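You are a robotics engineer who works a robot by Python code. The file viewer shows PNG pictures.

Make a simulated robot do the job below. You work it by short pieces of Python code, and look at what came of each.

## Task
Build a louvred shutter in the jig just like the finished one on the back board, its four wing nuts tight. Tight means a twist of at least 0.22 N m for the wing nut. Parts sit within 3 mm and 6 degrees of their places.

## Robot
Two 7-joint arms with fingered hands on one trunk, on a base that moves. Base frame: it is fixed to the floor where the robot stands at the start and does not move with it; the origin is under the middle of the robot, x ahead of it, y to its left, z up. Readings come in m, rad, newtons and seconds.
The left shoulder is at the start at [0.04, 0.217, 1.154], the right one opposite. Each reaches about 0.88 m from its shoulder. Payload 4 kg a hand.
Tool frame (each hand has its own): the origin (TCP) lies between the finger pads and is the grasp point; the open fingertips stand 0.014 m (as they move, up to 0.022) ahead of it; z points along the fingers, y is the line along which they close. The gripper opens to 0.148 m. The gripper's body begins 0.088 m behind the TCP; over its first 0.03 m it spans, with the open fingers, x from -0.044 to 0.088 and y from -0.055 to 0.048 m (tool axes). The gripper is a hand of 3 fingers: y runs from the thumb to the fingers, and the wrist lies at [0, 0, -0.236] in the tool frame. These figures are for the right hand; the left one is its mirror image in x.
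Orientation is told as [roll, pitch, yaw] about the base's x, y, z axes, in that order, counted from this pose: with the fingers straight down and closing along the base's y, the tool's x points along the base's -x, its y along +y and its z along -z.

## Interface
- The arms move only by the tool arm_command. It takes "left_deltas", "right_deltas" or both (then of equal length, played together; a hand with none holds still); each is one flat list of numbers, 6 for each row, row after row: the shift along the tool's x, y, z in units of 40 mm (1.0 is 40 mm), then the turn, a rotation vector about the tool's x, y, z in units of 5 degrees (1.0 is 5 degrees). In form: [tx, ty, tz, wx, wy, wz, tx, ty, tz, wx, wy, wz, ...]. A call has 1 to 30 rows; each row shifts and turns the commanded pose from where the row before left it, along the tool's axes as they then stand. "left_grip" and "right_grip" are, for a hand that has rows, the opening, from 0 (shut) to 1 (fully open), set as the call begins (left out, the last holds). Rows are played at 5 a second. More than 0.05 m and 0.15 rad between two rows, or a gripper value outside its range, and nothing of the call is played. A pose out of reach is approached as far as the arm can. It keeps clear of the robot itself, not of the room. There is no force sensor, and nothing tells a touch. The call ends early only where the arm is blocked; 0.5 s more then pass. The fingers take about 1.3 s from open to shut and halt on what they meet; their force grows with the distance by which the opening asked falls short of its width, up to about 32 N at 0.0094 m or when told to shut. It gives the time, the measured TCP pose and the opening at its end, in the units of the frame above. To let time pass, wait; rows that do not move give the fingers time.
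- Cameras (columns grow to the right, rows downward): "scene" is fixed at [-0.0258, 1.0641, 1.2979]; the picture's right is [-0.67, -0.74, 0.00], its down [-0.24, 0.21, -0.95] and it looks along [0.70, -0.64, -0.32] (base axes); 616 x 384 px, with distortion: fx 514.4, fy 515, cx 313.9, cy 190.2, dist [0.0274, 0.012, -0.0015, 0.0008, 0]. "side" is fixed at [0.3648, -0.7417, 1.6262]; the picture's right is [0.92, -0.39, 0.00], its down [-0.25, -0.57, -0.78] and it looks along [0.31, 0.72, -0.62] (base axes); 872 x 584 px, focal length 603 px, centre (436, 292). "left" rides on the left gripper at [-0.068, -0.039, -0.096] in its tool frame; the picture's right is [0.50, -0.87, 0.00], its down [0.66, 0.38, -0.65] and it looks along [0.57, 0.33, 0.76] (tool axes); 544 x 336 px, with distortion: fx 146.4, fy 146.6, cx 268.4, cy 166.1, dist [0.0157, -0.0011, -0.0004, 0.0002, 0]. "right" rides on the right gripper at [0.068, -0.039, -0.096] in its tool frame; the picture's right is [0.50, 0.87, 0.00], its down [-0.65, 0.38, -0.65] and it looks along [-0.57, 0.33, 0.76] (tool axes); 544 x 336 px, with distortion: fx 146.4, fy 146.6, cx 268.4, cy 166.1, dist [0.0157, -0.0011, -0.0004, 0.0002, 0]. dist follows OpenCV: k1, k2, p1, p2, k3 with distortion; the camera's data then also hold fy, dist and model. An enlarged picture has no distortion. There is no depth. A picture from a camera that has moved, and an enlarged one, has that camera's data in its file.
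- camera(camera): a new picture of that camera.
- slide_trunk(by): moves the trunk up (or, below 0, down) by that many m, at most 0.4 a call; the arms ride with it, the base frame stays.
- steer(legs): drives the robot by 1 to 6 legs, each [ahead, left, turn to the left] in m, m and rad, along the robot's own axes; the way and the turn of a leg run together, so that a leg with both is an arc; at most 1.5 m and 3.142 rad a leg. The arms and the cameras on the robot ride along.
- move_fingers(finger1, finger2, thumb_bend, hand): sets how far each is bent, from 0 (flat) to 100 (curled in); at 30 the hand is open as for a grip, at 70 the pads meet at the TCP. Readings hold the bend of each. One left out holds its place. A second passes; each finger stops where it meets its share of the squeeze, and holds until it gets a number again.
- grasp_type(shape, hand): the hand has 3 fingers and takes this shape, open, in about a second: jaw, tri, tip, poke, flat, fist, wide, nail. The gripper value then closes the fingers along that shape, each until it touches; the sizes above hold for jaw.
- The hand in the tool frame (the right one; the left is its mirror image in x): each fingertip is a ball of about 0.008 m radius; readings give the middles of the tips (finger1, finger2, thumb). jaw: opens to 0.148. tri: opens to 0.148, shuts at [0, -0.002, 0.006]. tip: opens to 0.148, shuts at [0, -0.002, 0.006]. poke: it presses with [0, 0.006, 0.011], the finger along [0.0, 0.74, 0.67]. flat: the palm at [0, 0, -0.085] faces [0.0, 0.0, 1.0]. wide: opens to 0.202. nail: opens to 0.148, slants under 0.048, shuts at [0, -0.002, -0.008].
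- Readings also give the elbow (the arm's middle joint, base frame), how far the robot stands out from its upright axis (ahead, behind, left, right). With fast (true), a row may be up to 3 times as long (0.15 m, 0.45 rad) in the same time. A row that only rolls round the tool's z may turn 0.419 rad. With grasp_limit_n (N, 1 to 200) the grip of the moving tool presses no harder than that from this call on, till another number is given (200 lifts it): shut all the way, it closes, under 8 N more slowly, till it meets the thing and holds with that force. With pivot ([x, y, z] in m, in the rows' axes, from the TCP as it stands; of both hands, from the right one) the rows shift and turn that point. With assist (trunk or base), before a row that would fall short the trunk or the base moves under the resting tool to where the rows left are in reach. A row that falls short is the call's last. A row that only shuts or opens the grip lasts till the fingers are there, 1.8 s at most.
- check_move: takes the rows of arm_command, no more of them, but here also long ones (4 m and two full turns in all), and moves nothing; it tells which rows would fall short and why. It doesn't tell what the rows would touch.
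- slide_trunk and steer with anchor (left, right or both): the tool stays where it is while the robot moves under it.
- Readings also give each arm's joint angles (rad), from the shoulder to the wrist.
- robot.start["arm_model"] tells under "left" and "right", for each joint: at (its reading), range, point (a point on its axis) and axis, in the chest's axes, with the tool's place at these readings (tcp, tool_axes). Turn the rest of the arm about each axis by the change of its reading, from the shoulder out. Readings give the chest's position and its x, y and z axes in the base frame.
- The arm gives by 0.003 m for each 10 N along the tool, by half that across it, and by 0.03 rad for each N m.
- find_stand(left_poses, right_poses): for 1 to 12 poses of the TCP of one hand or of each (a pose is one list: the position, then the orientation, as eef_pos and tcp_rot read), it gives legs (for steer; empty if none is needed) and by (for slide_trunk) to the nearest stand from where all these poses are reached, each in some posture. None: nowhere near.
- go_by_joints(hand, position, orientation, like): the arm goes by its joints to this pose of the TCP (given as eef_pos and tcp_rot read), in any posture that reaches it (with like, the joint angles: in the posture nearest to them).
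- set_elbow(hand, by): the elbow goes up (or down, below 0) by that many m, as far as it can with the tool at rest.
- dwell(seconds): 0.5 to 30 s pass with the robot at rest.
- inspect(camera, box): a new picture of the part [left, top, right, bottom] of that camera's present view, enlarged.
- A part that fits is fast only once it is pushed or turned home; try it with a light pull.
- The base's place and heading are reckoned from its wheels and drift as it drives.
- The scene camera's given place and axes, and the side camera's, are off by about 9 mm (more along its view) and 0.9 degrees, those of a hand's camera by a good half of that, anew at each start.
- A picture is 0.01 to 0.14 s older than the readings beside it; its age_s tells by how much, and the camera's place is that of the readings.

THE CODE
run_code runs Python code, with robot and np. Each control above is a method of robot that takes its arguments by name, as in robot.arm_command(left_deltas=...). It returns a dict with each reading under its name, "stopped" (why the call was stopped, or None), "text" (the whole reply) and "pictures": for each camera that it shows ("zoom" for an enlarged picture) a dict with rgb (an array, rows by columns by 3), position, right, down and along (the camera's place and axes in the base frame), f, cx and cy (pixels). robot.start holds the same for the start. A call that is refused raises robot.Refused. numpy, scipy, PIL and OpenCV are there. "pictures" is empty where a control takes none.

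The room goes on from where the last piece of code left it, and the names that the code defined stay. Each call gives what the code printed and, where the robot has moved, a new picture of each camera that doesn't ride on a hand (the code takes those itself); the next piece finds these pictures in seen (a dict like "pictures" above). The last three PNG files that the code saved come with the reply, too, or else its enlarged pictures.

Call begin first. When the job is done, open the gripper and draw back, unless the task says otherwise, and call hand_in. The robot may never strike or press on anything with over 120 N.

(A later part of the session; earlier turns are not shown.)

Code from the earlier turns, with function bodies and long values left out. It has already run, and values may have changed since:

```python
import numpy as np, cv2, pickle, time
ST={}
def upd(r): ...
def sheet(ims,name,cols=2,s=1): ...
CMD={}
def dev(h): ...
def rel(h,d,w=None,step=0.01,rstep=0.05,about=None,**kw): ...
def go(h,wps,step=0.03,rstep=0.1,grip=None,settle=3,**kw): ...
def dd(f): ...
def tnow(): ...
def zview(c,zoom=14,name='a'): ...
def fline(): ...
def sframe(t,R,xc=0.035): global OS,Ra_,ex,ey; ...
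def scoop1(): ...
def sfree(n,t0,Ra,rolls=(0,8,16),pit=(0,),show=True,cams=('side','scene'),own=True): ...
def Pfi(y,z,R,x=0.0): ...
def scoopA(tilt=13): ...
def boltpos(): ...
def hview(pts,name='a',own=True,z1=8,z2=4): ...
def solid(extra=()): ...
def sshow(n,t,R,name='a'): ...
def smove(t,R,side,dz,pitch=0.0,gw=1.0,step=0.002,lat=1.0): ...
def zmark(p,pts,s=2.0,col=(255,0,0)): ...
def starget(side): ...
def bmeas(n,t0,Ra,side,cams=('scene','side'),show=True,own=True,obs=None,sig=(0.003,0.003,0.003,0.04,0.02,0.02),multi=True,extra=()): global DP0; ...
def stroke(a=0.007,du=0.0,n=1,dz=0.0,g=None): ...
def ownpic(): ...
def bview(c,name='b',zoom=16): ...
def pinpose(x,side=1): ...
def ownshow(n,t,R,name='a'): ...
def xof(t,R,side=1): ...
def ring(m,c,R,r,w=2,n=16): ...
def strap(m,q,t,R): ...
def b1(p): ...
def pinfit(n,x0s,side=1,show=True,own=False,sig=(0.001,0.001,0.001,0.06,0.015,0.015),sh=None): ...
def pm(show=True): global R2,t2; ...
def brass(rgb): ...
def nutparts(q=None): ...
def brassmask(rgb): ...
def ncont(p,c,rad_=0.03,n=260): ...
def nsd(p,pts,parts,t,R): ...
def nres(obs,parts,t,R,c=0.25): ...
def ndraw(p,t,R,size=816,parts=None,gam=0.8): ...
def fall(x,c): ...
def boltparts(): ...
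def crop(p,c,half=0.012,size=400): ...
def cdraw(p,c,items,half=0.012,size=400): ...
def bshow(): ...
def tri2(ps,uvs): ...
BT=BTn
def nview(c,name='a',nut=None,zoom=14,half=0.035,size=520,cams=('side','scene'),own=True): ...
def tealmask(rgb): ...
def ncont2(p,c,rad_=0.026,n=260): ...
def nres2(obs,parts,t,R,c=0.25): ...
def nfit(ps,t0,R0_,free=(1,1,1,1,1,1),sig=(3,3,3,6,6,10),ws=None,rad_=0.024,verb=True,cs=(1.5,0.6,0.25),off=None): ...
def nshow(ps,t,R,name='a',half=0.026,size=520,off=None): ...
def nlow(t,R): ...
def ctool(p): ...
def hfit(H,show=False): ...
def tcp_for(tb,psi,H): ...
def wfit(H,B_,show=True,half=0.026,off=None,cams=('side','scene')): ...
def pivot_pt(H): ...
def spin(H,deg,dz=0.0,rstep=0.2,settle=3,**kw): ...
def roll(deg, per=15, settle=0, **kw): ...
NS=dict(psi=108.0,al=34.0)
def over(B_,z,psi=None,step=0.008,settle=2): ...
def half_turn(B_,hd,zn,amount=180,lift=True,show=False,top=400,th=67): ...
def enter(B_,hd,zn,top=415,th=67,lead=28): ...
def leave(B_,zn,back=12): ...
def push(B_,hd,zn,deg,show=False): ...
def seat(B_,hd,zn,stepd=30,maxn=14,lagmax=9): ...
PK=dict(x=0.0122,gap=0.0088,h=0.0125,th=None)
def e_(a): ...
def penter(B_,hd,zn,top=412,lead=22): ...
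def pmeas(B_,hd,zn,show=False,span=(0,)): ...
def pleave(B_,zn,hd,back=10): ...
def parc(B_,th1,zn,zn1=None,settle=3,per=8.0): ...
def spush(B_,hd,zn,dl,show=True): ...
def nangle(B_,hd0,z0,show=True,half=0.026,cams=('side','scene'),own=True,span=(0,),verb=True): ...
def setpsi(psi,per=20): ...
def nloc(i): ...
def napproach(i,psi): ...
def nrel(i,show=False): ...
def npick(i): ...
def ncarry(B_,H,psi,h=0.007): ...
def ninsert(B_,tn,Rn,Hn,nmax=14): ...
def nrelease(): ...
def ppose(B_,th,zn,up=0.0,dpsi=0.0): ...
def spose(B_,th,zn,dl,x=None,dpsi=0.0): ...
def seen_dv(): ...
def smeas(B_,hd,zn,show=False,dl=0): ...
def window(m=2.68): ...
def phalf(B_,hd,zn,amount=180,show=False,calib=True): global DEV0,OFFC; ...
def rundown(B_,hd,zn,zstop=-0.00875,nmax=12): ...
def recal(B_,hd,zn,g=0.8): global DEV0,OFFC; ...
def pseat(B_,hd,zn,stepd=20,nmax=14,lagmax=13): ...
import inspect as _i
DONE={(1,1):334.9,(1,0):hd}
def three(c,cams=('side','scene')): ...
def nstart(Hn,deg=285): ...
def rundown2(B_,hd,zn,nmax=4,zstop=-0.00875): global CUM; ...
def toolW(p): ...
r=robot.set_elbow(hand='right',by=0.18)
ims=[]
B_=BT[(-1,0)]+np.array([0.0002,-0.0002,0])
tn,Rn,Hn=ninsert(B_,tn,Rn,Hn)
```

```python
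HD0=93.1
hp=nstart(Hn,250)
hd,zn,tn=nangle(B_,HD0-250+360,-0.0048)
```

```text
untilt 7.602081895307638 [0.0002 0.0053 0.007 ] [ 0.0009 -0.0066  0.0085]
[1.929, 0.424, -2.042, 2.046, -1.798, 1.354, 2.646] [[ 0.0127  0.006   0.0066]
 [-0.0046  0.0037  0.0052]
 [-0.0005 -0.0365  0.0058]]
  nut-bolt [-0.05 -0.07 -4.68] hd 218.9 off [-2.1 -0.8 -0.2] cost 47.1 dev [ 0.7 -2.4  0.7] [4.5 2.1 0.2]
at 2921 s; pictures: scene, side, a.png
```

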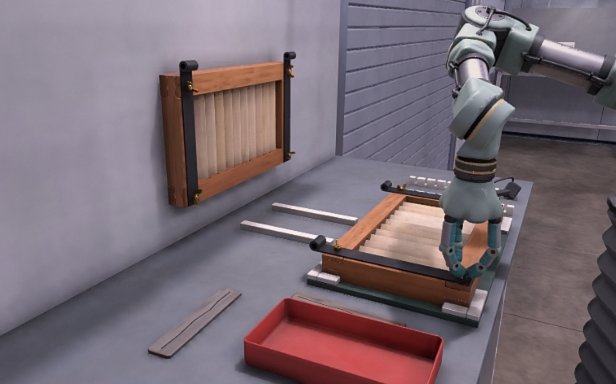

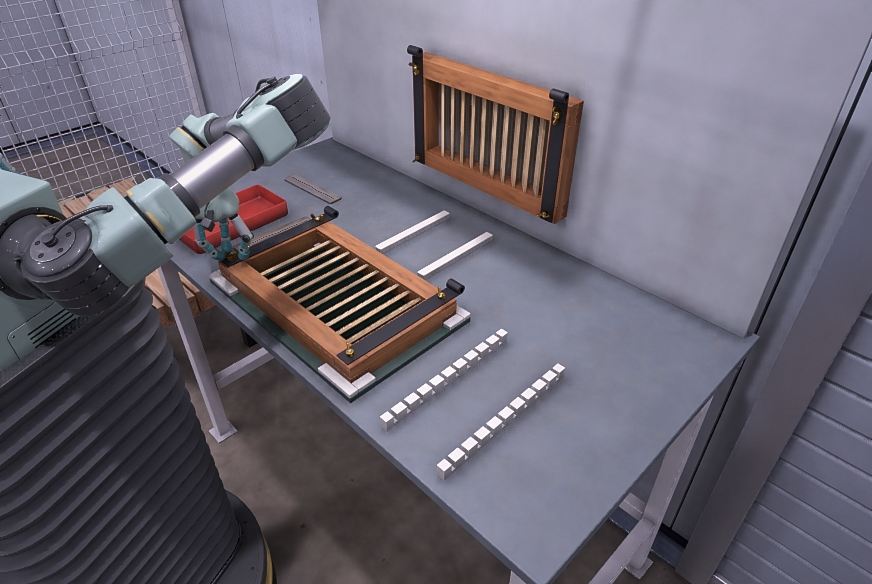

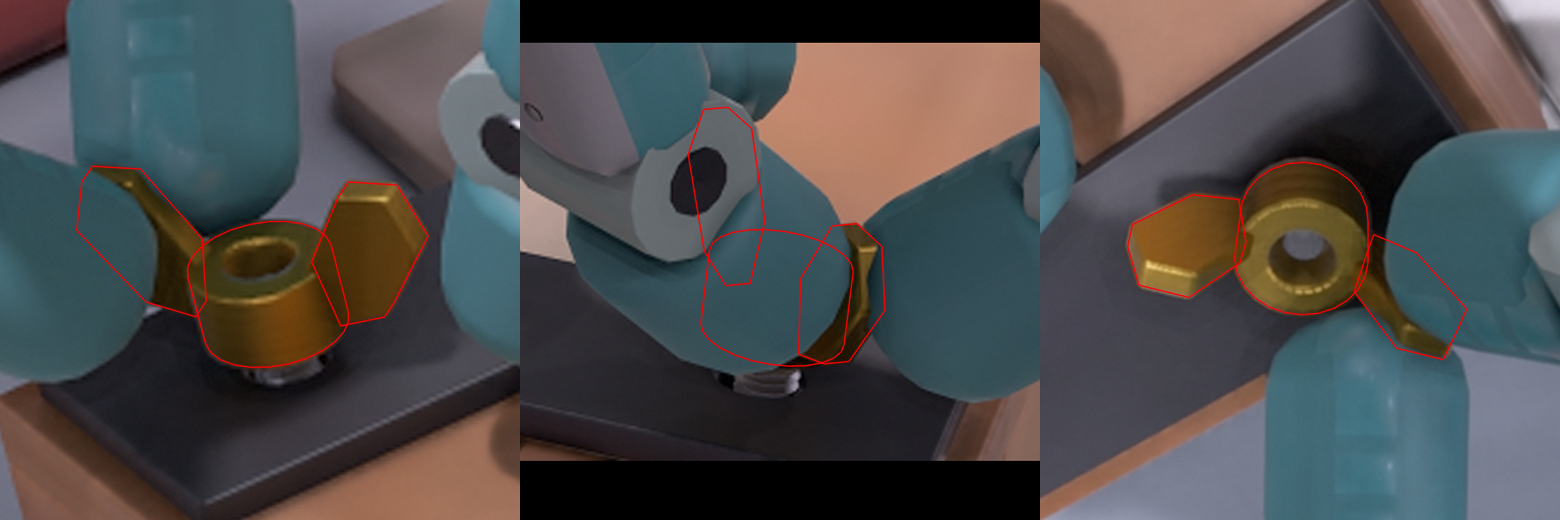

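```python
nrelease()
CUM=93.1+360-218.9
hd,zn,tn=nangle(B_,hd,zn)
d0=dev('right')[0]
print(ST['right_elbow'],window(),NS,d0,NOFF)
OFFH=np.array([-0.0016,-0.0003,0.0002])
DEV0=0.5*(d0+np.array([1.5,-1.4,-0.4])); OFFC=OFFH-DEV0/1000
PK['x']=0.012; PK['h']=0.013
hd,zn=rundown2(B_,hd,zn,1)
```

```text
fingers [65.0, 68.0, 54.0] [[15.1, 6.3, 6.1], [-9.5, 8.4, 4.6], [0.2, -38.4, 5.5]]
  nut-bolt [-0.11 -0.09 -4.68] hd 219.4 off [-1.  -1.6 -0.1] cost 28.5 dev [ 2.8 -0.9  0.4] [2.3 2.2 2.2]
[0.4961, 0.1403, 1.3195] (np.float64(197.26506976573387), np.float64(504.3704479558551)) {'psi': np.float64(205.0), 'al': 28.0} [ 2.8 -0.9  0.4] [-0.001  -0.0016 -0.0001]
  asked 112 turned 103 lag 10 hd 296.1 nut [-0.26 -0.16 -5.01] dv push [ 1.6  1.3 -1.5] free [-0.   1.6 -1. ] dev [ 0.9 -0.4  0.7] tip [-0.1 -0.3  5.7] psi 217 [1.92, 0.504, -1.96, 2.096, -1.829, 1.468, 2.388]
    CUM 337 elbow 1.2802
at 2937 s; pictures: scene, side, a.png
```

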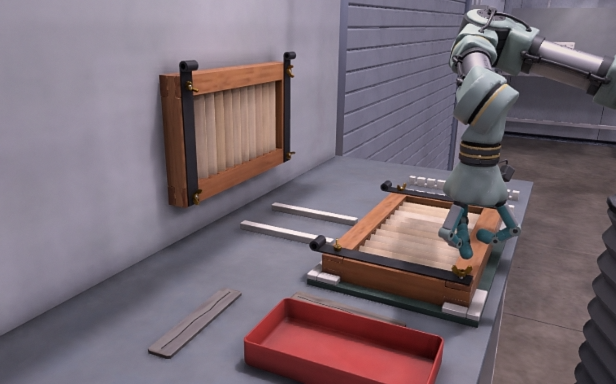

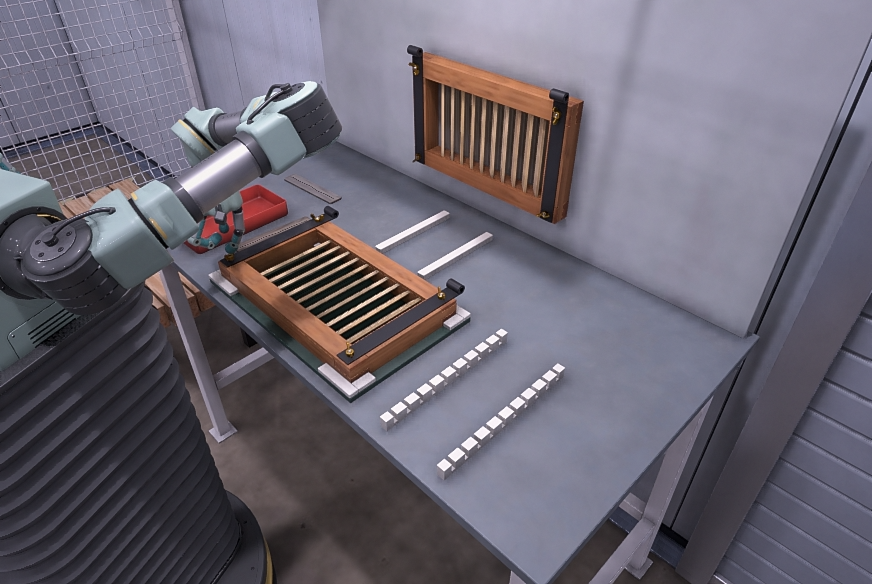

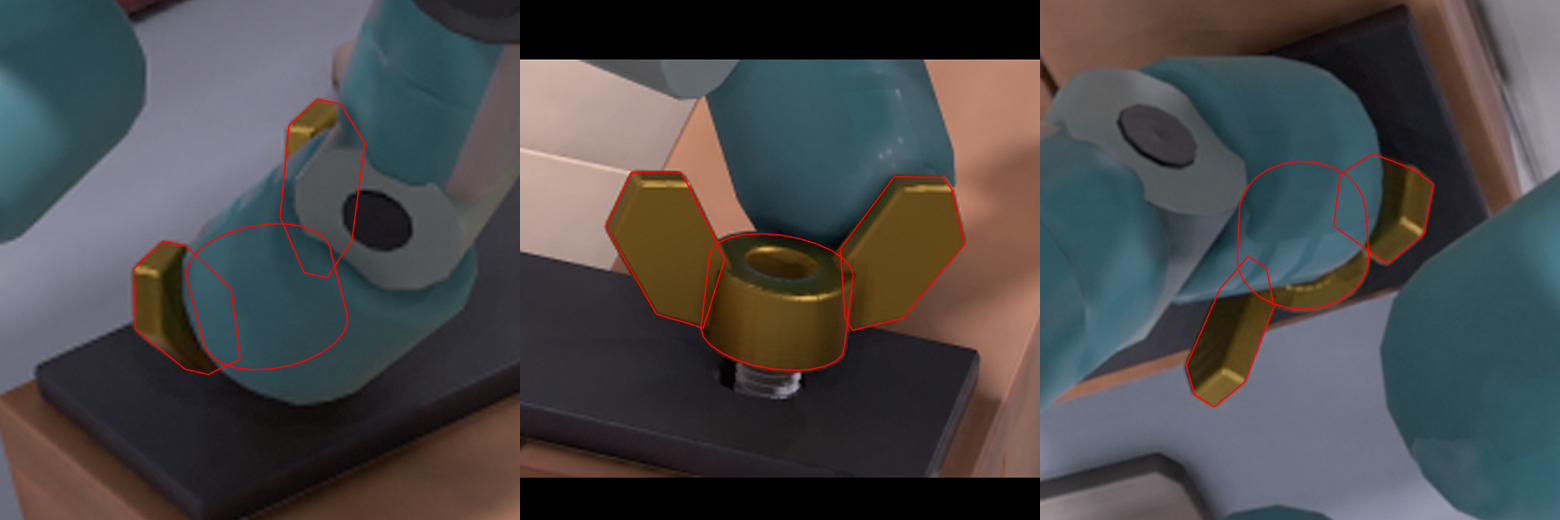

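```python
hd,zn=rundown2(B_,hd,zn,4)
print(B_)
```

```text
asked 180 turned 173 lag 8 hd 303.4 nut [ 0.03 -0.13 -5.49] dv push [2.1 0.7 0.1] free [0.8 1.4 0.4] dev [2.2 0.3 1.2] tip [0.9 0.6 6.1] psi 224 [1.913, 0.504, -1.957, 2.093, -1.84, 1.477, 2.265]
    CUM 510 elbow 1.2762
  asked 180 turned 171 lag 10 hd 312.5 nut [ 0.03 -0.15 -5.95] dv push [ 1.8  1.3 -0.6] free [0.4 1.9 0.4] dev [ 2.7 -1.5  1.7] tip [0.7 0.  5.7] psi 233 [1.901, 0.51, -1.946, 2.087, -1.848, 1.489, 2.094]
    CUM 681 elbow 1.2726
  asked 180 turned 171 lag 9 hd 321.1 nut [-0.02 -0.15 -6.4 ] dv push [1.7 1.6 0.3] free [-0.   1.2  1.2] dev [2.1 0.6 2.1] tip [-0.4 -0.5  6. ] psi 242 [1.895, 0.517, -1.934, 2.084, -1.855, 1.503, 1.927]
    CUM 853 elbow 1.2705
  asked 180 turned 172 lag 8 hd 329.2 nut [-0.05 -0.1  -6.91] dv push [1.6 1.6 1.3] free [0.2 0.9 1.2] dev [2.3 0.6 2.5] tip [-0.1  0.7  6.8] psi 249 [1.89, 0.517, -1.934, 2.079, -1.861, 1.506, 1.796]
    CUM 1024 elbow 1.2711
[-0.1981  0.4896  0.9181]
at 2990 s; pictures: scene, side, a.png
```

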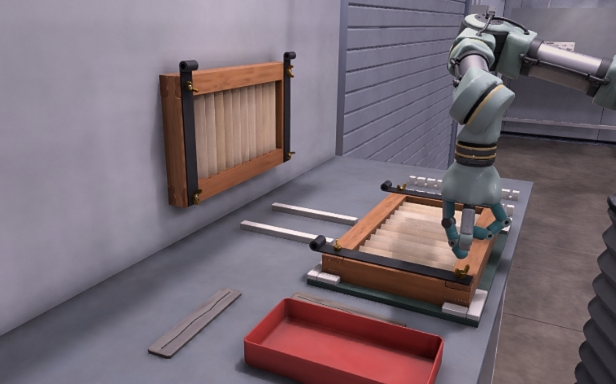

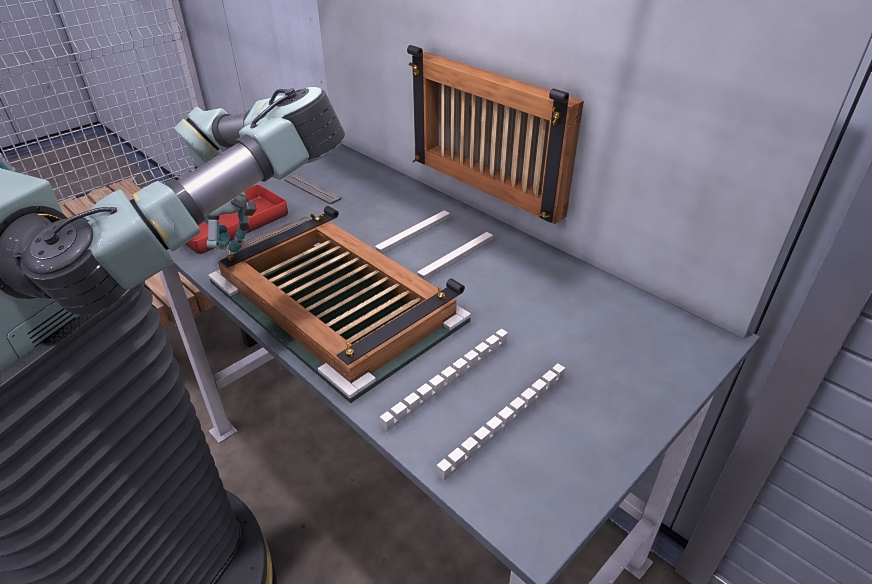

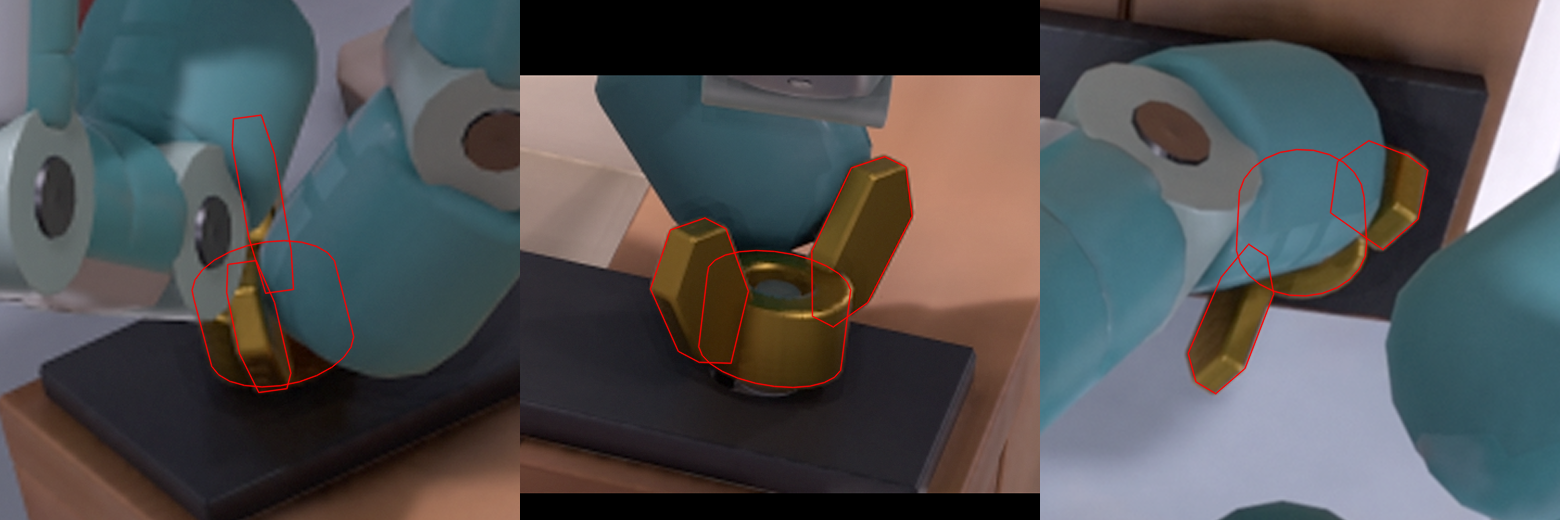

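```python
hd,zn=rundown2(B_,hd,zn,5)
print(B_,hd,zn,window())
```

```text
asked 180 turned 173 lag 8 hd 336.4 nut [ 0.05 -0.05 -7.37] dv push [1.  1.7 0.6] free [-0.   0.9  1.5] dev [ 1.3 -0.3  4.4] tip [ 0.4 -0.3  6. ] psi 257 [1.871, 0.52, -1.909, 2.068, -1.873, 1.534, 1.646]
    CUM 1197 elbow 1.263
  asked 180 turned 171 lag 9 hd 345.4 nut [ 0.03 -0.02 -7.85] dv push [1.2 2.6 0.7] free [-0.4  1.4  1.7] dev [3.1 1.7 4.5] tip [ 0.1 -0.1  6.5] psi 265 [1.864, 0.522, -1.902, 2.061, -1.883, 1.545, 1.497]
    CUM 1368 elbow 1.2611
  asked 180 turned 171 lag 10 hd 353.9 nut [ 0.26  0.03 -8.36] dv push [1.1 2.6 1. ] free [-0.5  1.1  1.2] dev [1.7 1.9 4.6] tip [ 0.1 -0.4  6.2] psi 275 [1.843, 0.525, -1.881, 2.049, -1.897, 1.564, 1.307]
    CUM 1540 elbow 1.2518
  asked 139 turned 131 lag 8 hd 403.0 nut [ 0.19 -0.1  -8.63] dv push [-1.4  1.3 -0.7] free [-1.5  0.4  0.8] dev [1.4 2.  4.8] tip [-0.2  0.   5.8] psi 323 [1.859, 0.492, -1.909, 2.011, -1.869, 1.531, 0.469]
    CUM 1671 elbow 1.2664
  asked 44 turned 40 lag 5 hd 363.0 nut [ 0.02  0.08 -8.82] dv push [0.2 1.5 0.1] free [0.1 1.2 0.7] dev [0.7 2.1 6.1] tip [0.  0.8 5.8] psi 284 [1.815, 0.527, -1.843, 2.044, -1.927, 1.613, 1.129]
    CUM 1711 elbow 1.2477
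[-0.1977  0.4896  0.9181] 363.0117930872991 -0.008819157186975013 (np.float64(195.27873307673065), np.float64(502.38411126685196))
at 3050 s; pictures: scene, side, a.png
```

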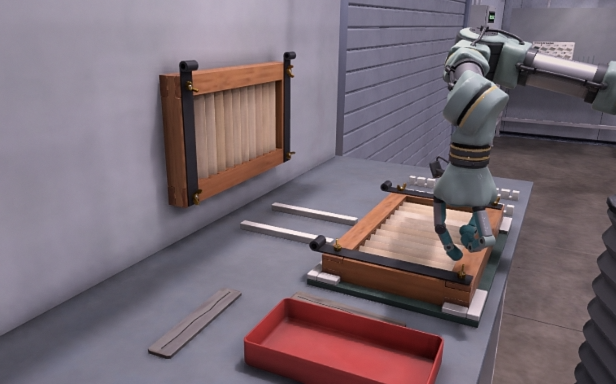

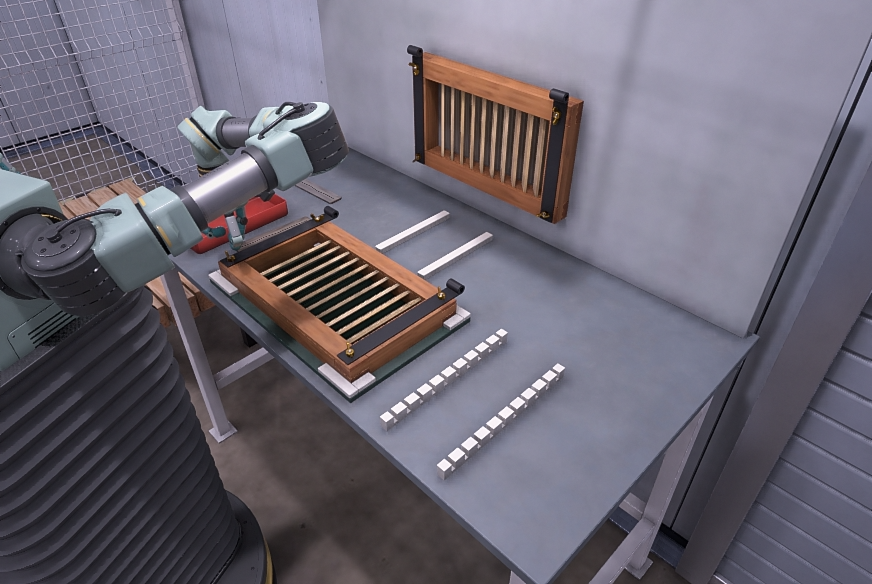

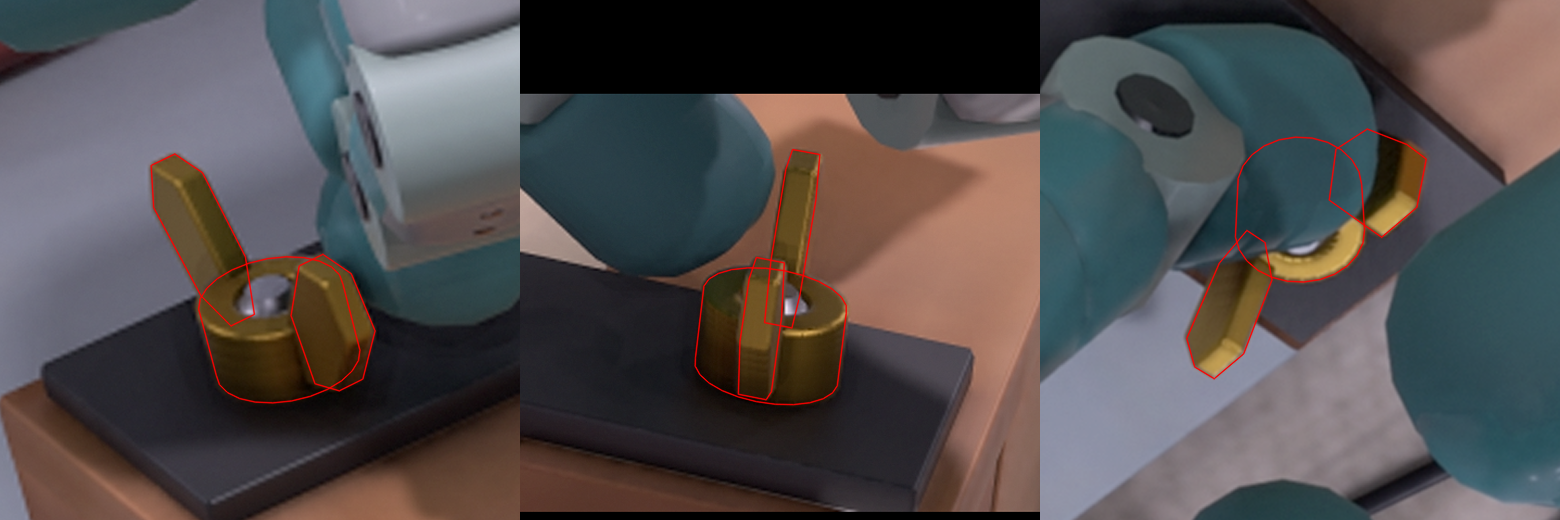

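```python
r=robot.set_elbow(hand='right',by=0.06); upd(r)
hs=hd
hd,zn=pseat(B_,hd,zn,stepd=24,lagmax=15,nmax=10)
print(hd,zn,PK,NS,ST['right_joint angles'])
```

```text
recal [ 0.1 -1.9  0.4] OFFC [-3.4 -2.5 -3.4] DEV0 [1.4 2.3 5.4]
  dl 0.0 hd 526.8 nut [-0.1  0.2 -8.8] give read 1.2 seen 2.0 (11 N) lever 13.9 -> 0.15 Nm  gap 9.3 h 14.5 dv [-1.4 -1.7  1. ] [ 0.9 -0.4 -3.4] tip [ 0.5 -0.2  7.3]
     lag 7.8 total 16
  dl 0.0 hd 511.1 nut [-0.27  0.53 -8.81] give read 0.6 seen 1.6 (7 N) lever 13.5 -> 0.10 Nm  gap 8.9 h 13.3 dv [-1.5 -1.  -0.2] [ 0.2 -6.4 -2.9] tip [ 0.  -0.3  5.7]
     lag 8.3 total 32
  dl 0.0 hd 494.6 nut [ 0.13  0.43 -8.72] give read 0.1 seen 1.9 (7 N) lever 14.0 -> 0.09 Nm  gap 9.4 h 13.9 dv [-2.1 -0.5  0.5] [-3.  -6.   0.5] tip [ 0.  -0.3  5.7]
     lag 7.5 total 48
  dl 0.0 hd 479.3 nut [-0.07  0.87 -8.98] give read 0.5 seen 2.4 (10 N) lever 14.0 -> 0.14 Nm  gap 9.7 h 14.0 dv [-2.9  0.1  0.3] [ 6.4 -2.9 -2.7] tip [-0.3  2.   6.3]
     lag 8.7 total 64
  dl 0.0 hd 467.2 nut [ 0.01  0.87 -8.98] give read -0.1 seen 2.1 (7 N) lever 14.0 -> 0.09 Nm  gap 8.5 h 13.5 dv [-2.4  0.5 -0.1] [ 4.3 -2.6 -1.9] tip [ 0.5 -0.7  5.6]
     lag 11.9 total 76
  dl 0.0 hd 457.9 nut [ 0.1   0.85 -9.01] give read 1.2 seen 2.8 (13 N) lever 14.3 -> 0.19 Nm  gap 8.5 h 13.5 dv [-2.9  0.9 -0.2] [ 5.1  0.4 -0.4] tip [ 0.5 -0.7  5.6]
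     lag 14.7 total 85
  dl 0.0 hd 448.9 nut [ 0.15  0.83 -9.02] give read 1.0 seen 3.3 (14 N) lever 14.8 -> 0.21 Nm  gap 8.8 h 14.0 dv [-3.2  1.8  0.3] [5.5 4.7 2.3] tip [ 0.5 -0.7  5.6]
     lag 15.0 total 94
448.91185100325026 -0.009017629425122853 {'x': 0.012, 'gap': 0.0088, 'h': 0.013, 'th': np.float64(433.88795079263264)} {'psi': np.float64(343.88795079263264), 'al': 28.0} [1.979, 0.403, -2.138, 2.0, -1.719, 1.251, 0.185]
at 3066 s; pictures: scene, side, a.png
```

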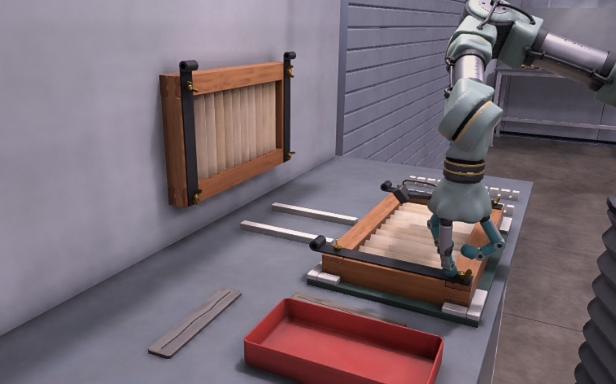

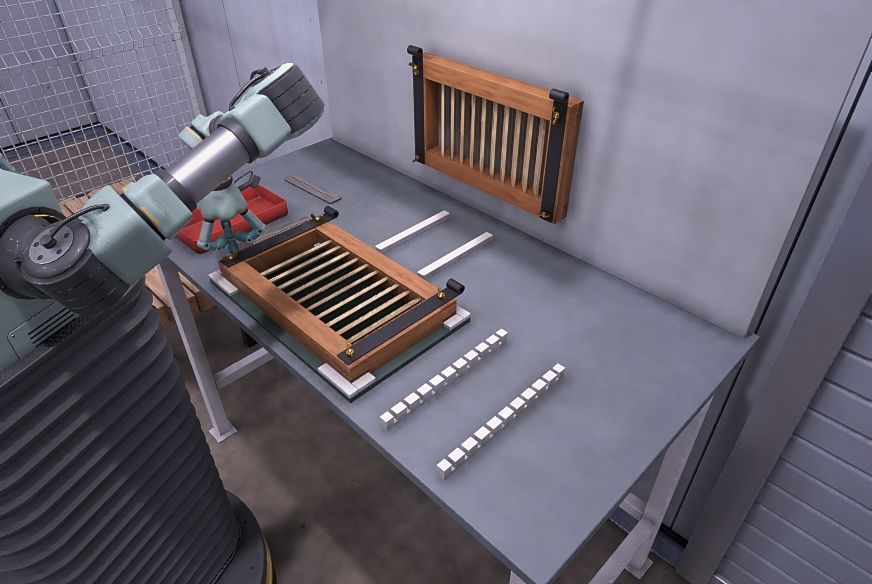

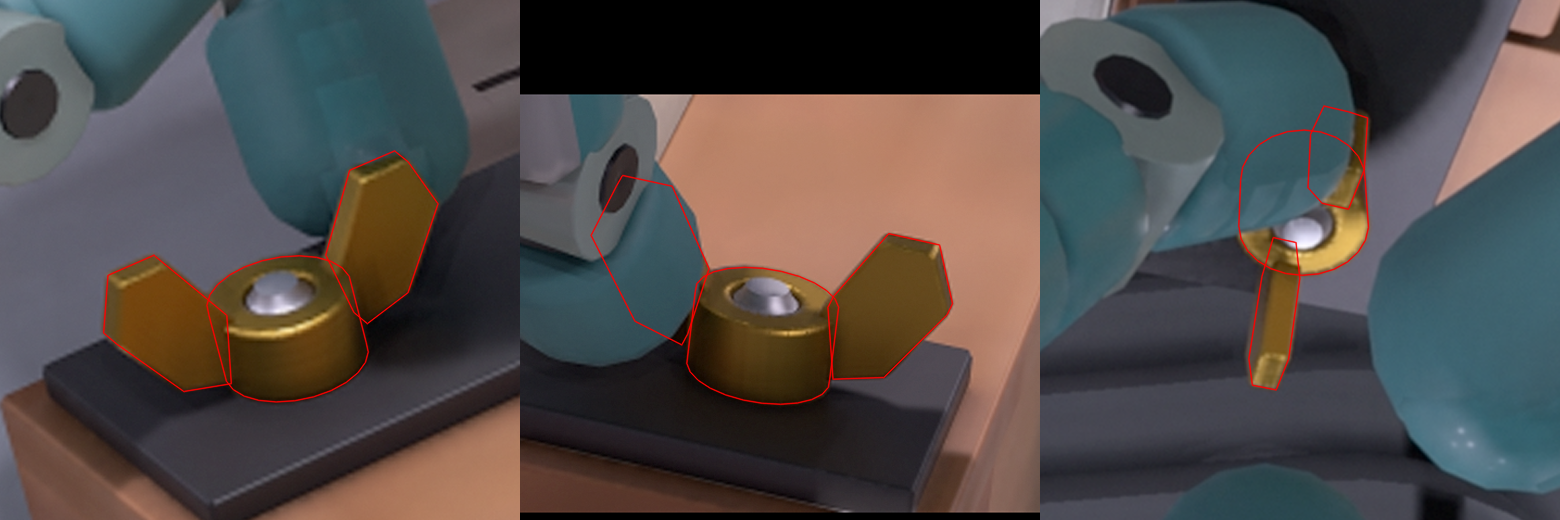

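```python
CUM0=1805+448.9
zn=-0.00905
B_[:2]+=np.array([0.0001,0.0006])
PK['x']=0.0126; PK['h']=0.0125
hd,z2,gv,lev,t=spush(B_,hd,zn,-0.003,show=False)
recal(B_,hd,zn)
hd,z2,gv,lev,t=spush(B_,hd,zn,-0.002,show=False)
recal(B_,hd,zn,g=0.5)
for dl in (0.003,0.005,0.0065,0.007):
    hd,z2,gv,lev,t=spush(B_,hd,zn,dl)
    print('   CUM',round(CUM0-hd))
    if gv>4.7: break
```

```text
dl -3.0 hd 448.8 nut [ 0.01  0.2  -8.97] give read -1.1 seen 0.9 (-1 N) lever 12.5 -> -0.01 Nm  gap 12.7 h 11.9 dv [-0.9  0.2 -1. ] [-2.   1.  -2.9] tip [ 0.5 -0.7  5.6]
  recal [-0.9  0.2 -1.1] OFFC [-2.7 -2.6 -2.5] DEV0 [2.1 2.4 4.5]
  dl -2.0 hd 448.7 nut [ 0.01  0.06 -9.03] give read 0.5 seen -0.1 (1 N) lever 13.2 -> 0.02 Nm  gap 10.8 h 13.6 dv [0.1 0.7 0.6] [-2.  1. -1.] tip [ 0.5 -0.7  5.6]
  recal [0.1 0.7 0.6] OFFC [-2.8 -3.  -2.9] DEV0 [1.8 3.  5.7]
  dl 3.0 hd 448.9 nut [ 0.03 -0.   -9.04] give read 1.6 seen 2.1 (12 N) lever 13.0 -> 0.16 Nm  gap 7.9 h 14.0 dv [-2.1  0.4  1. ] [-2.   1.   0.6] tip [ 0.3 -1.7  6. ]
   CUM 1805
  dl 5.0 hd 442.4 nut [ 0.03  0.   -9.04] give read 3.2 seen 2.9 (20 N) lever 12.3 -> 0.25 Nm  gap 8.2 h 13.4 dv [-2.9  0.6  0.4] [-1.9  3.  -1.9] tip [ 0.  -0.1  6. ]
   CUM 1812
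  dl 6.5 hd 428.8 nut [ 0.06 -0.1  -9.05] give read 2.2 seen 3.0 (17 N) lever 11.8 -> 0.21 Nm  gap 8.3 h 13.8 dv [-2.8  1.1  0.8] [4.5 3.4 3.3] tip [ 0.  -0.1  6. ]
   CUM 1825
  dl 7.0 hd 417.1 nut [ 0.07 -0.27 -9.04] give read 2.7 seen 3.8 (22 N) lever 12.4 -> 0.27 Nm  gap 8.3 h 14.1 dv [-3.   2.2  1.1] [ 5.4  0.1 -0.5] tip [ 0.  -0.1  6. ]
   CUM 1837
at 3077 s; pictures: scene, side, a.png
```

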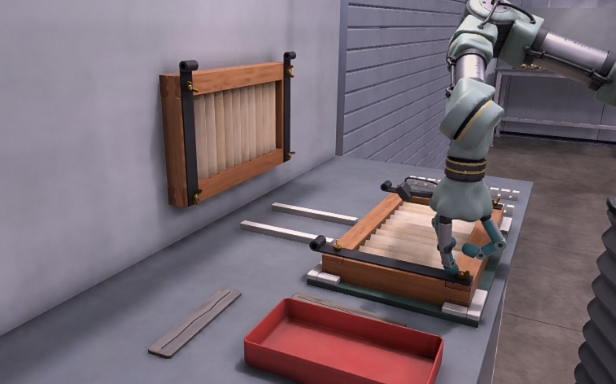

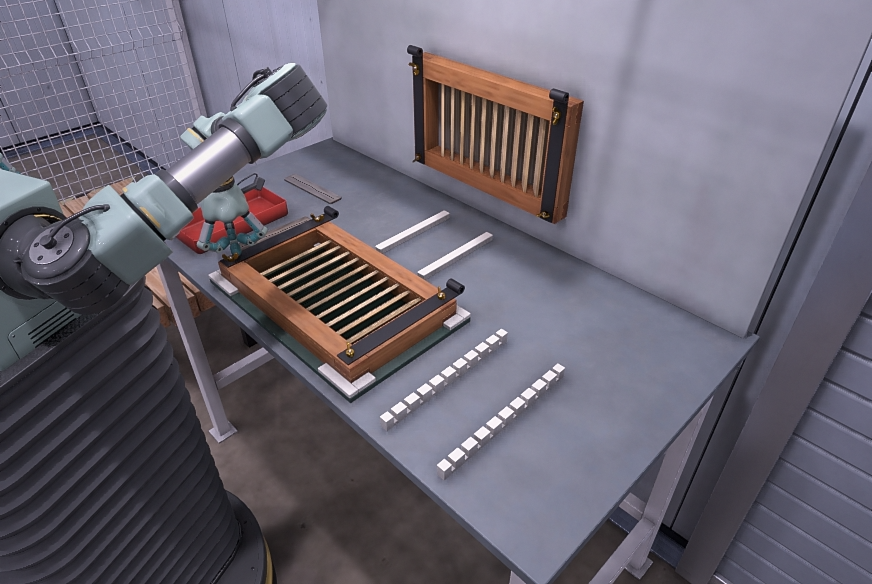

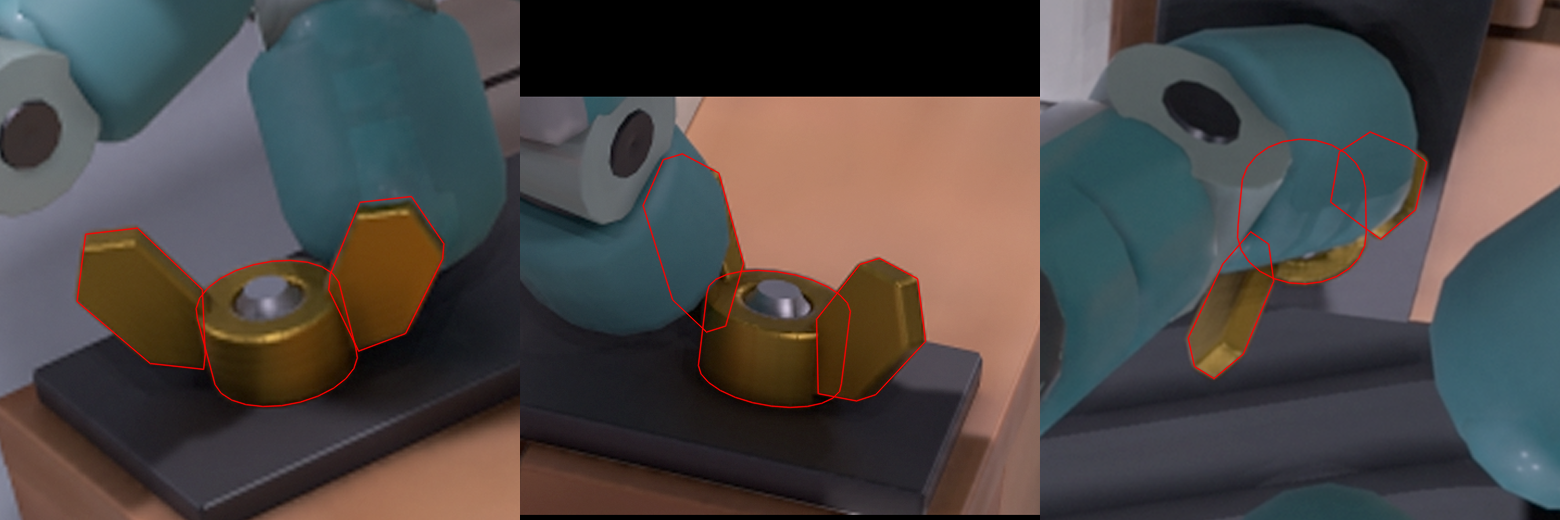

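```python
for i in range(6):
    h0=hd
    hd,z2,gv,lev,t=spush(B_,hd,zn,0.0075)
    print('   CUM',round(CUM0-hd))
    if gv>4.9 or h0-hd<2: break
```

```text
dl 7.5 hd 406.4 nut [ 0.07 -0.49 -9.03] give read 3.0 seen 4.1 (24 N) lever 12.6 -> 0.30 Nm  gap 8.1 h 13.9 dv [-2.9  2.9  1. ] [ 4.7  1.7 -3.3] tip [ 0.  -0.1  6. ]
   CUM 1848
  dl 7.5 hd 398.0 nut [ 0.09 -0.79 -9.01] give read 1.7 seen 4.2 (20 N) lever 12.7 -> 0.25 Nm  gap 8.1 h 13.5 dv [-2.6  3.3  0.5] [5.5 4.4 2.3] tip [ 0.  -0.1  6. ]
   CUM 1856
  dl 7.5 hd 392.4 nut [ 0.12 -0.88 -8.98] give read 2.4 seen 4.7 (24 N) lever 13.3 -> 0.32 Nm  gap 8.0 h 13.8 dv [-2.1  4.2  0.9] [2.7 4.7 1.5] tip [ 0.  -0.1  6. ]
   CUM 1861
  dl 7.5 hd 389.1 nut [ 0.14 -0.91 -8.99] give read 3.5 seen 5.9 (31 N) lever 14.0 -> 0.44 Nm  gap 8.8 h 15.1 dv [-1.8  5.7  2.2] [ 2.6  5.2 -1.2] tip [ 0.  -0.1  6. ]
   CUM 1865
  dl 7.5 hd 385.8 nut [ 0.15 -0.9  -9.01] give read 3.9 seen 5.0 (30 N) lever 12.9 -> 0.38 Nm  gap 8.0 h 13.3 dv [-2.   4.6  0.3] [6.  5.6 2.3] tip [ 0.  -0.1  6. ]
   CUM 1868
  dl 7.5 hd 381.8 nut [ 0.11 -0.92 -9.03] give read 3.2 seen 5.1 (28 N) lever 13.5 -> 0.38 Nm  gap 8.2 h 14.0 dv [-1.2  5.1  1. ] [3.2 2.6 1.4] tip [ 0.  -0.1  6. ]
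   CUM 1872
at 3087 s; pictures: scene, side, a.png
```

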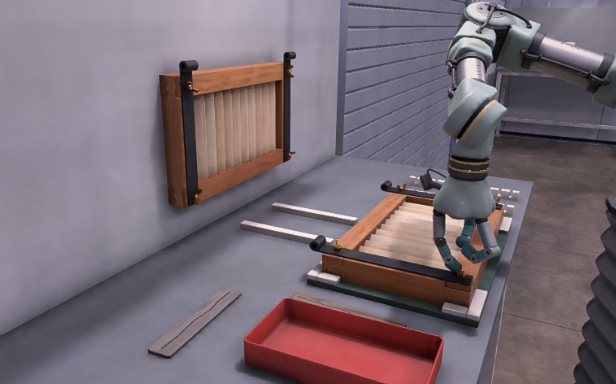

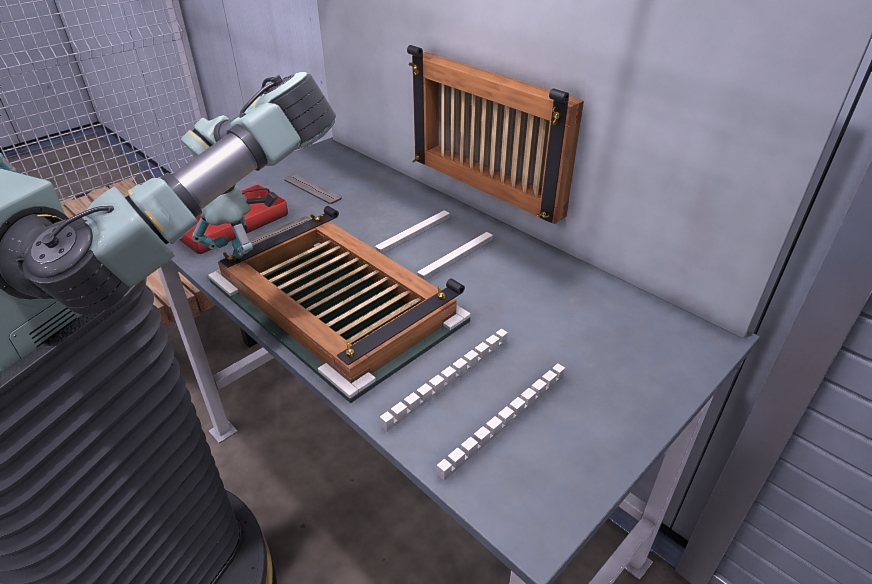

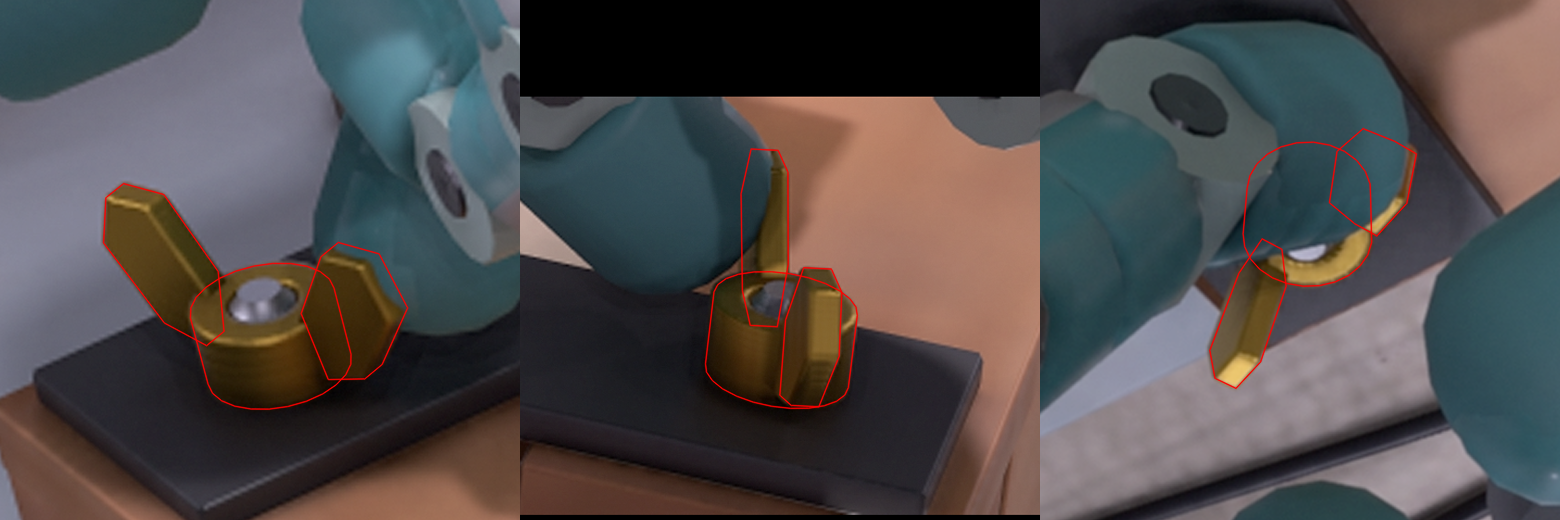

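```python
B_[1]-=0.0005
for i in range(2):
    h0=hd
    hd,z2,gv,lev,t=spush(B_,hd,zn,0.0075)
    print('   CUM',round(CUM0-hd))
    if gv>5.2 or h0-hd<2: break
_=spush(B_,hd,zn,0.002,show=False)
_=spush(B_,hd,zn,-0.002,show=False)
_=spush(B_,hd,zn,-0.004,show=False)
rel('right',(0,0,0.06),step=0.008,settle=3)
hd,zn,tn=nangle(B_,hd,zn)
DONE[(-1,0)]=hd; BT[(-1,0)]=np.r_[tn[:2],B_[2]]
print(DONE,BT)
```

```text
dl 7.5 hd 380.9 nut [ 0.1  -0.43 -9.  ] give read 4.3 seen 6.1 (35 N) lever 13.4 -> 0.47 Nm  gap 8.1 h 13.9 dv [-1.5  6.   1. ] [ 7.4  3.  -1.3] tip [ 0.  -0.1  6. ]
   CUM 1873
  dl 2.0 hd 381.1 nut [ 0.13 -0.4  -9.  ] give read 1.2 seen 3.3 (15 N) lever 14.1 -> 0.22 Nm  gap 10.6 h 14.3 dv [0.1 3.6 1.3] [ 6.4 -2.9 -4.2] tip [-0.6  1.5  5. ]
  dl -2.0 hd 381.6 nut [ 0.12 -0.33 -9.  ] give read -1.3 seen 0.8 (-2 N) lever 13.6 -> -0.02 Nm  gap 11.8 h 13.9 dv [0.5 1.  1. ] [ 4.6 -3.6 -3.2] tip [-0.6  1.5  5. ]
  dl -4.0 hd 381.7 nut [ 0.13 -0.33 -8.96] give read -2.0 seen 0.9 (-4 N) lever 14.0 -> -0.05 Nm  gap 13.9 h 13.9 dv [0.8 1.3 1. ] [ 4.6 -3.6 -3.2] tip [-0.1  0.1  5.5]
  nut-bolt [ 0.15 -0.32 -8.93] hd 381.7 off [-1.3 -0.   0.5] cost 33.8 dev [1.9 2.1 4.3] [ 3.9 -1.7 -3.2]
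{(1, 1): 334.9, (1, 0): np.float64(334.6457565181521), (-1, 1): np.float64(390.5749501583136), (-1, 0): np.float64(381.74868828247367)} {(-1, 0): array([-0.1973,  0.4895,  0.9181]), (-1, 1): array([-0.1974,  0.7097,  0.9181]), (1, 0): array([0.1982, 0.4896, 0.918 ]), (1, 1): array([0.1978, 0.7108, 0.918 ])}
at 3096 s; pictures: scene, side, a.png
```

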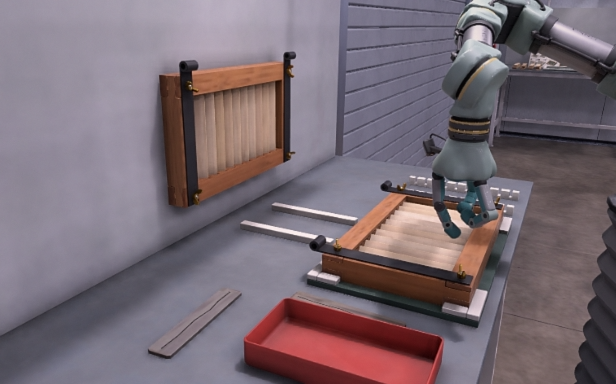

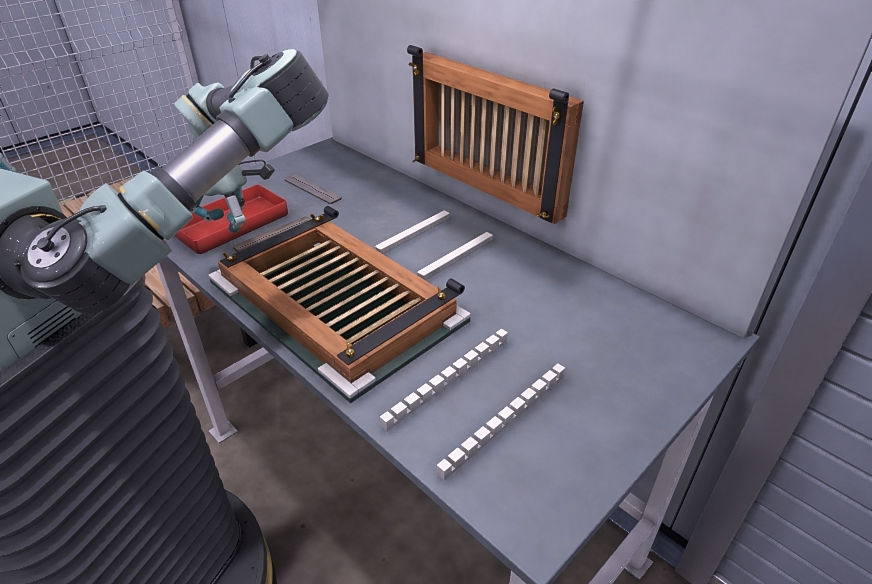

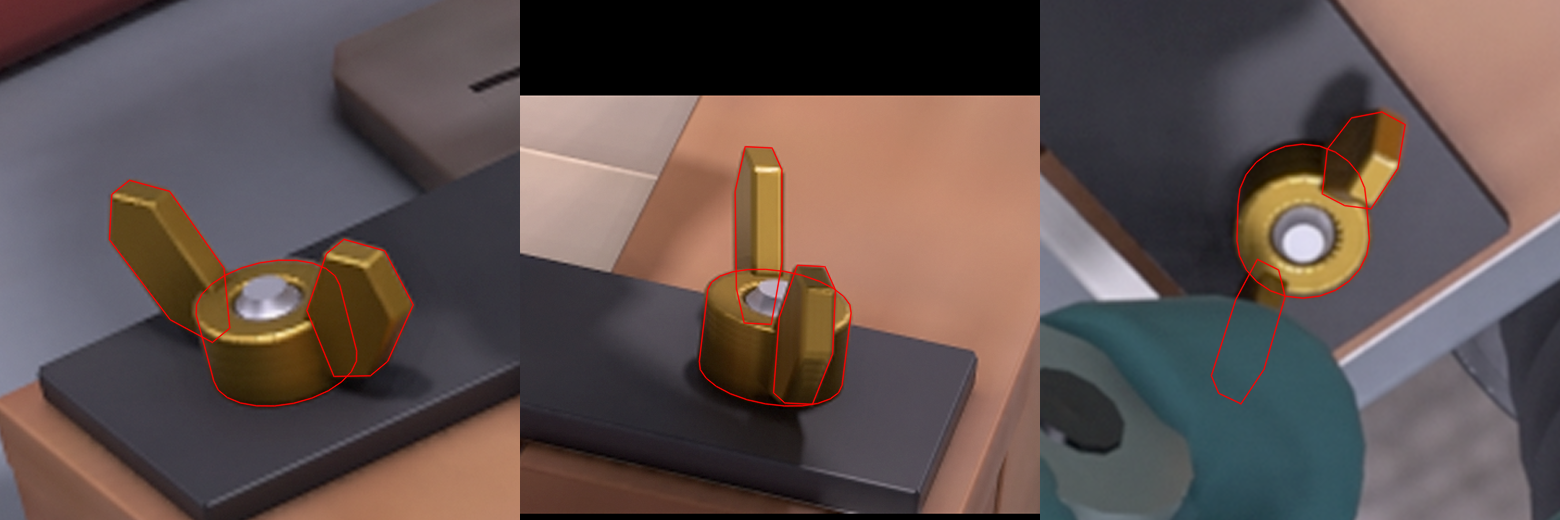

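```python
def ncheck(k,dls=(0.003,0.005,0.0065)):
    global B_,hd,zn,OFFH,OFFC,DEV0
    B_=BT[k].copy(); hd=float(DONE[k]); zn=-0.009
    P,R=CMD['right']
    psi=hd+22-90
    Pt,Rt=ppose(B_,hd+22,zn,0.045)
    go('right',[(np.r_[P[:2],max(P[2],Pt[2])],R),(np.r_[Pt[:2],max(P[2],Pt[2])],Rt),(Pt,Rt)],step=0.02,settle=3)
    NS['psi']=psi
    if ST['right_elbow'][2]<1.27:
        upd(robot.set_elbow(hand='right',by=1.3-ST['right_elbow'][2]))
    go('right',[ppose(B_,hd+22,zn,0.025)],step=0.008,settle=3)
    hd,z_,t=nangle(B_,hd,zn,show=False); B_[:2]=t[:2]
    OFFH=0.5*(OFFH+NOFF)
    recal(B_,hd,zn,g=0.9)
    hd=penter(B_,hd,zn,top=psi+5)
    h0=hd
    hd,z2,gv,lev,t=spush(B_,hd,zn,-0.003,show=False)
    recal(B_,hd,zn)
    hd,z2,gv,lev,t=spush(B_,hd,zn,-0.002,show=False)
    recal(B_,hd,zn,g=0.5)
    for dl in dls:
        hd,z2,gv,lev,t=spush(B_,hd,zn,dl)
        if gv>4.7: break
    print('turned',h0-hd)
def nleave(k):
    global hd,zn
    for dl in (0.002,-0.002,-0.004): spush(B_,hd,zn,dl,show=False)
    rel('right',(0,0,0.05),step=0.008,settle=3)
    hd,zn,tn=nangle(B_,hd,zn)
    DONE[k]=hd; BT[k]=np.r_[tn[:2],B_[2]]
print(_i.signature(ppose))
ncheck((-1,1))
```

```text
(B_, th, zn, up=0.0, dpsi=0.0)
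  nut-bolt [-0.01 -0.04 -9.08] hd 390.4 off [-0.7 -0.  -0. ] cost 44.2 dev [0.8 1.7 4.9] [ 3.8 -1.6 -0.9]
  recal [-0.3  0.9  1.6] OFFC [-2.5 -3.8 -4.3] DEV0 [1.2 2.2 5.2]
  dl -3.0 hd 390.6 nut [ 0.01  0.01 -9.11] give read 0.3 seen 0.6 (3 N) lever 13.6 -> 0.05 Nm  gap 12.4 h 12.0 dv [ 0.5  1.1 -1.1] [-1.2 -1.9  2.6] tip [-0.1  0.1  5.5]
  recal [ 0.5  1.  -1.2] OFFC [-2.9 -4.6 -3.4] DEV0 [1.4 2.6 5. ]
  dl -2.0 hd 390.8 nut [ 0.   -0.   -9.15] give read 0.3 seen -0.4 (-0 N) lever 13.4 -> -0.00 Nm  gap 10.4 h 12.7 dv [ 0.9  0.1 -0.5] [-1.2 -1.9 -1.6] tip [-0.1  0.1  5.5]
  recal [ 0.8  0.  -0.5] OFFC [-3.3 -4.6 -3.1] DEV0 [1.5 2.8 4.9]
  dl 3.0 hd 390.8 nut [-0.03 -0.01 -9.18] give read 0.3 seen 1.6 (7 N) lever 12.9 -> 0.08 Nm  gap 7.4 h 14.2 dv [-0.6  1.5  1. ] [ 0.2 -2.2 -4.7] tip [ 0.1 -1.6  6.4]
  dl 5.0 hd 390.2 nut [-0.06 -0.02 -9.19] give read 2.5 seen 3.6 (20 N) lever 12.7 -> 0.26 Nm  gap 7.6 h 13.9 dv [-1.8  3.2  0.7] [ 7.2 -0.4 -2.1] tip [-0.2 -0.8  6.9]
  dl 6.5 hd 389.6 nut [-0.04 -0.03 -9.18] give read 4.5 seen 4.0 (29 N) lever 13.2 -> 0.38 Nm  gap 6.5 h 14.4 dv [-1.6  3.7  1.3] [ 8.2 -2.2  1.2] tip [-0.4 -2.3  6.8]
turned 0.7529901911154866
at 3113 s; pictures: scene, side, a.png
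```

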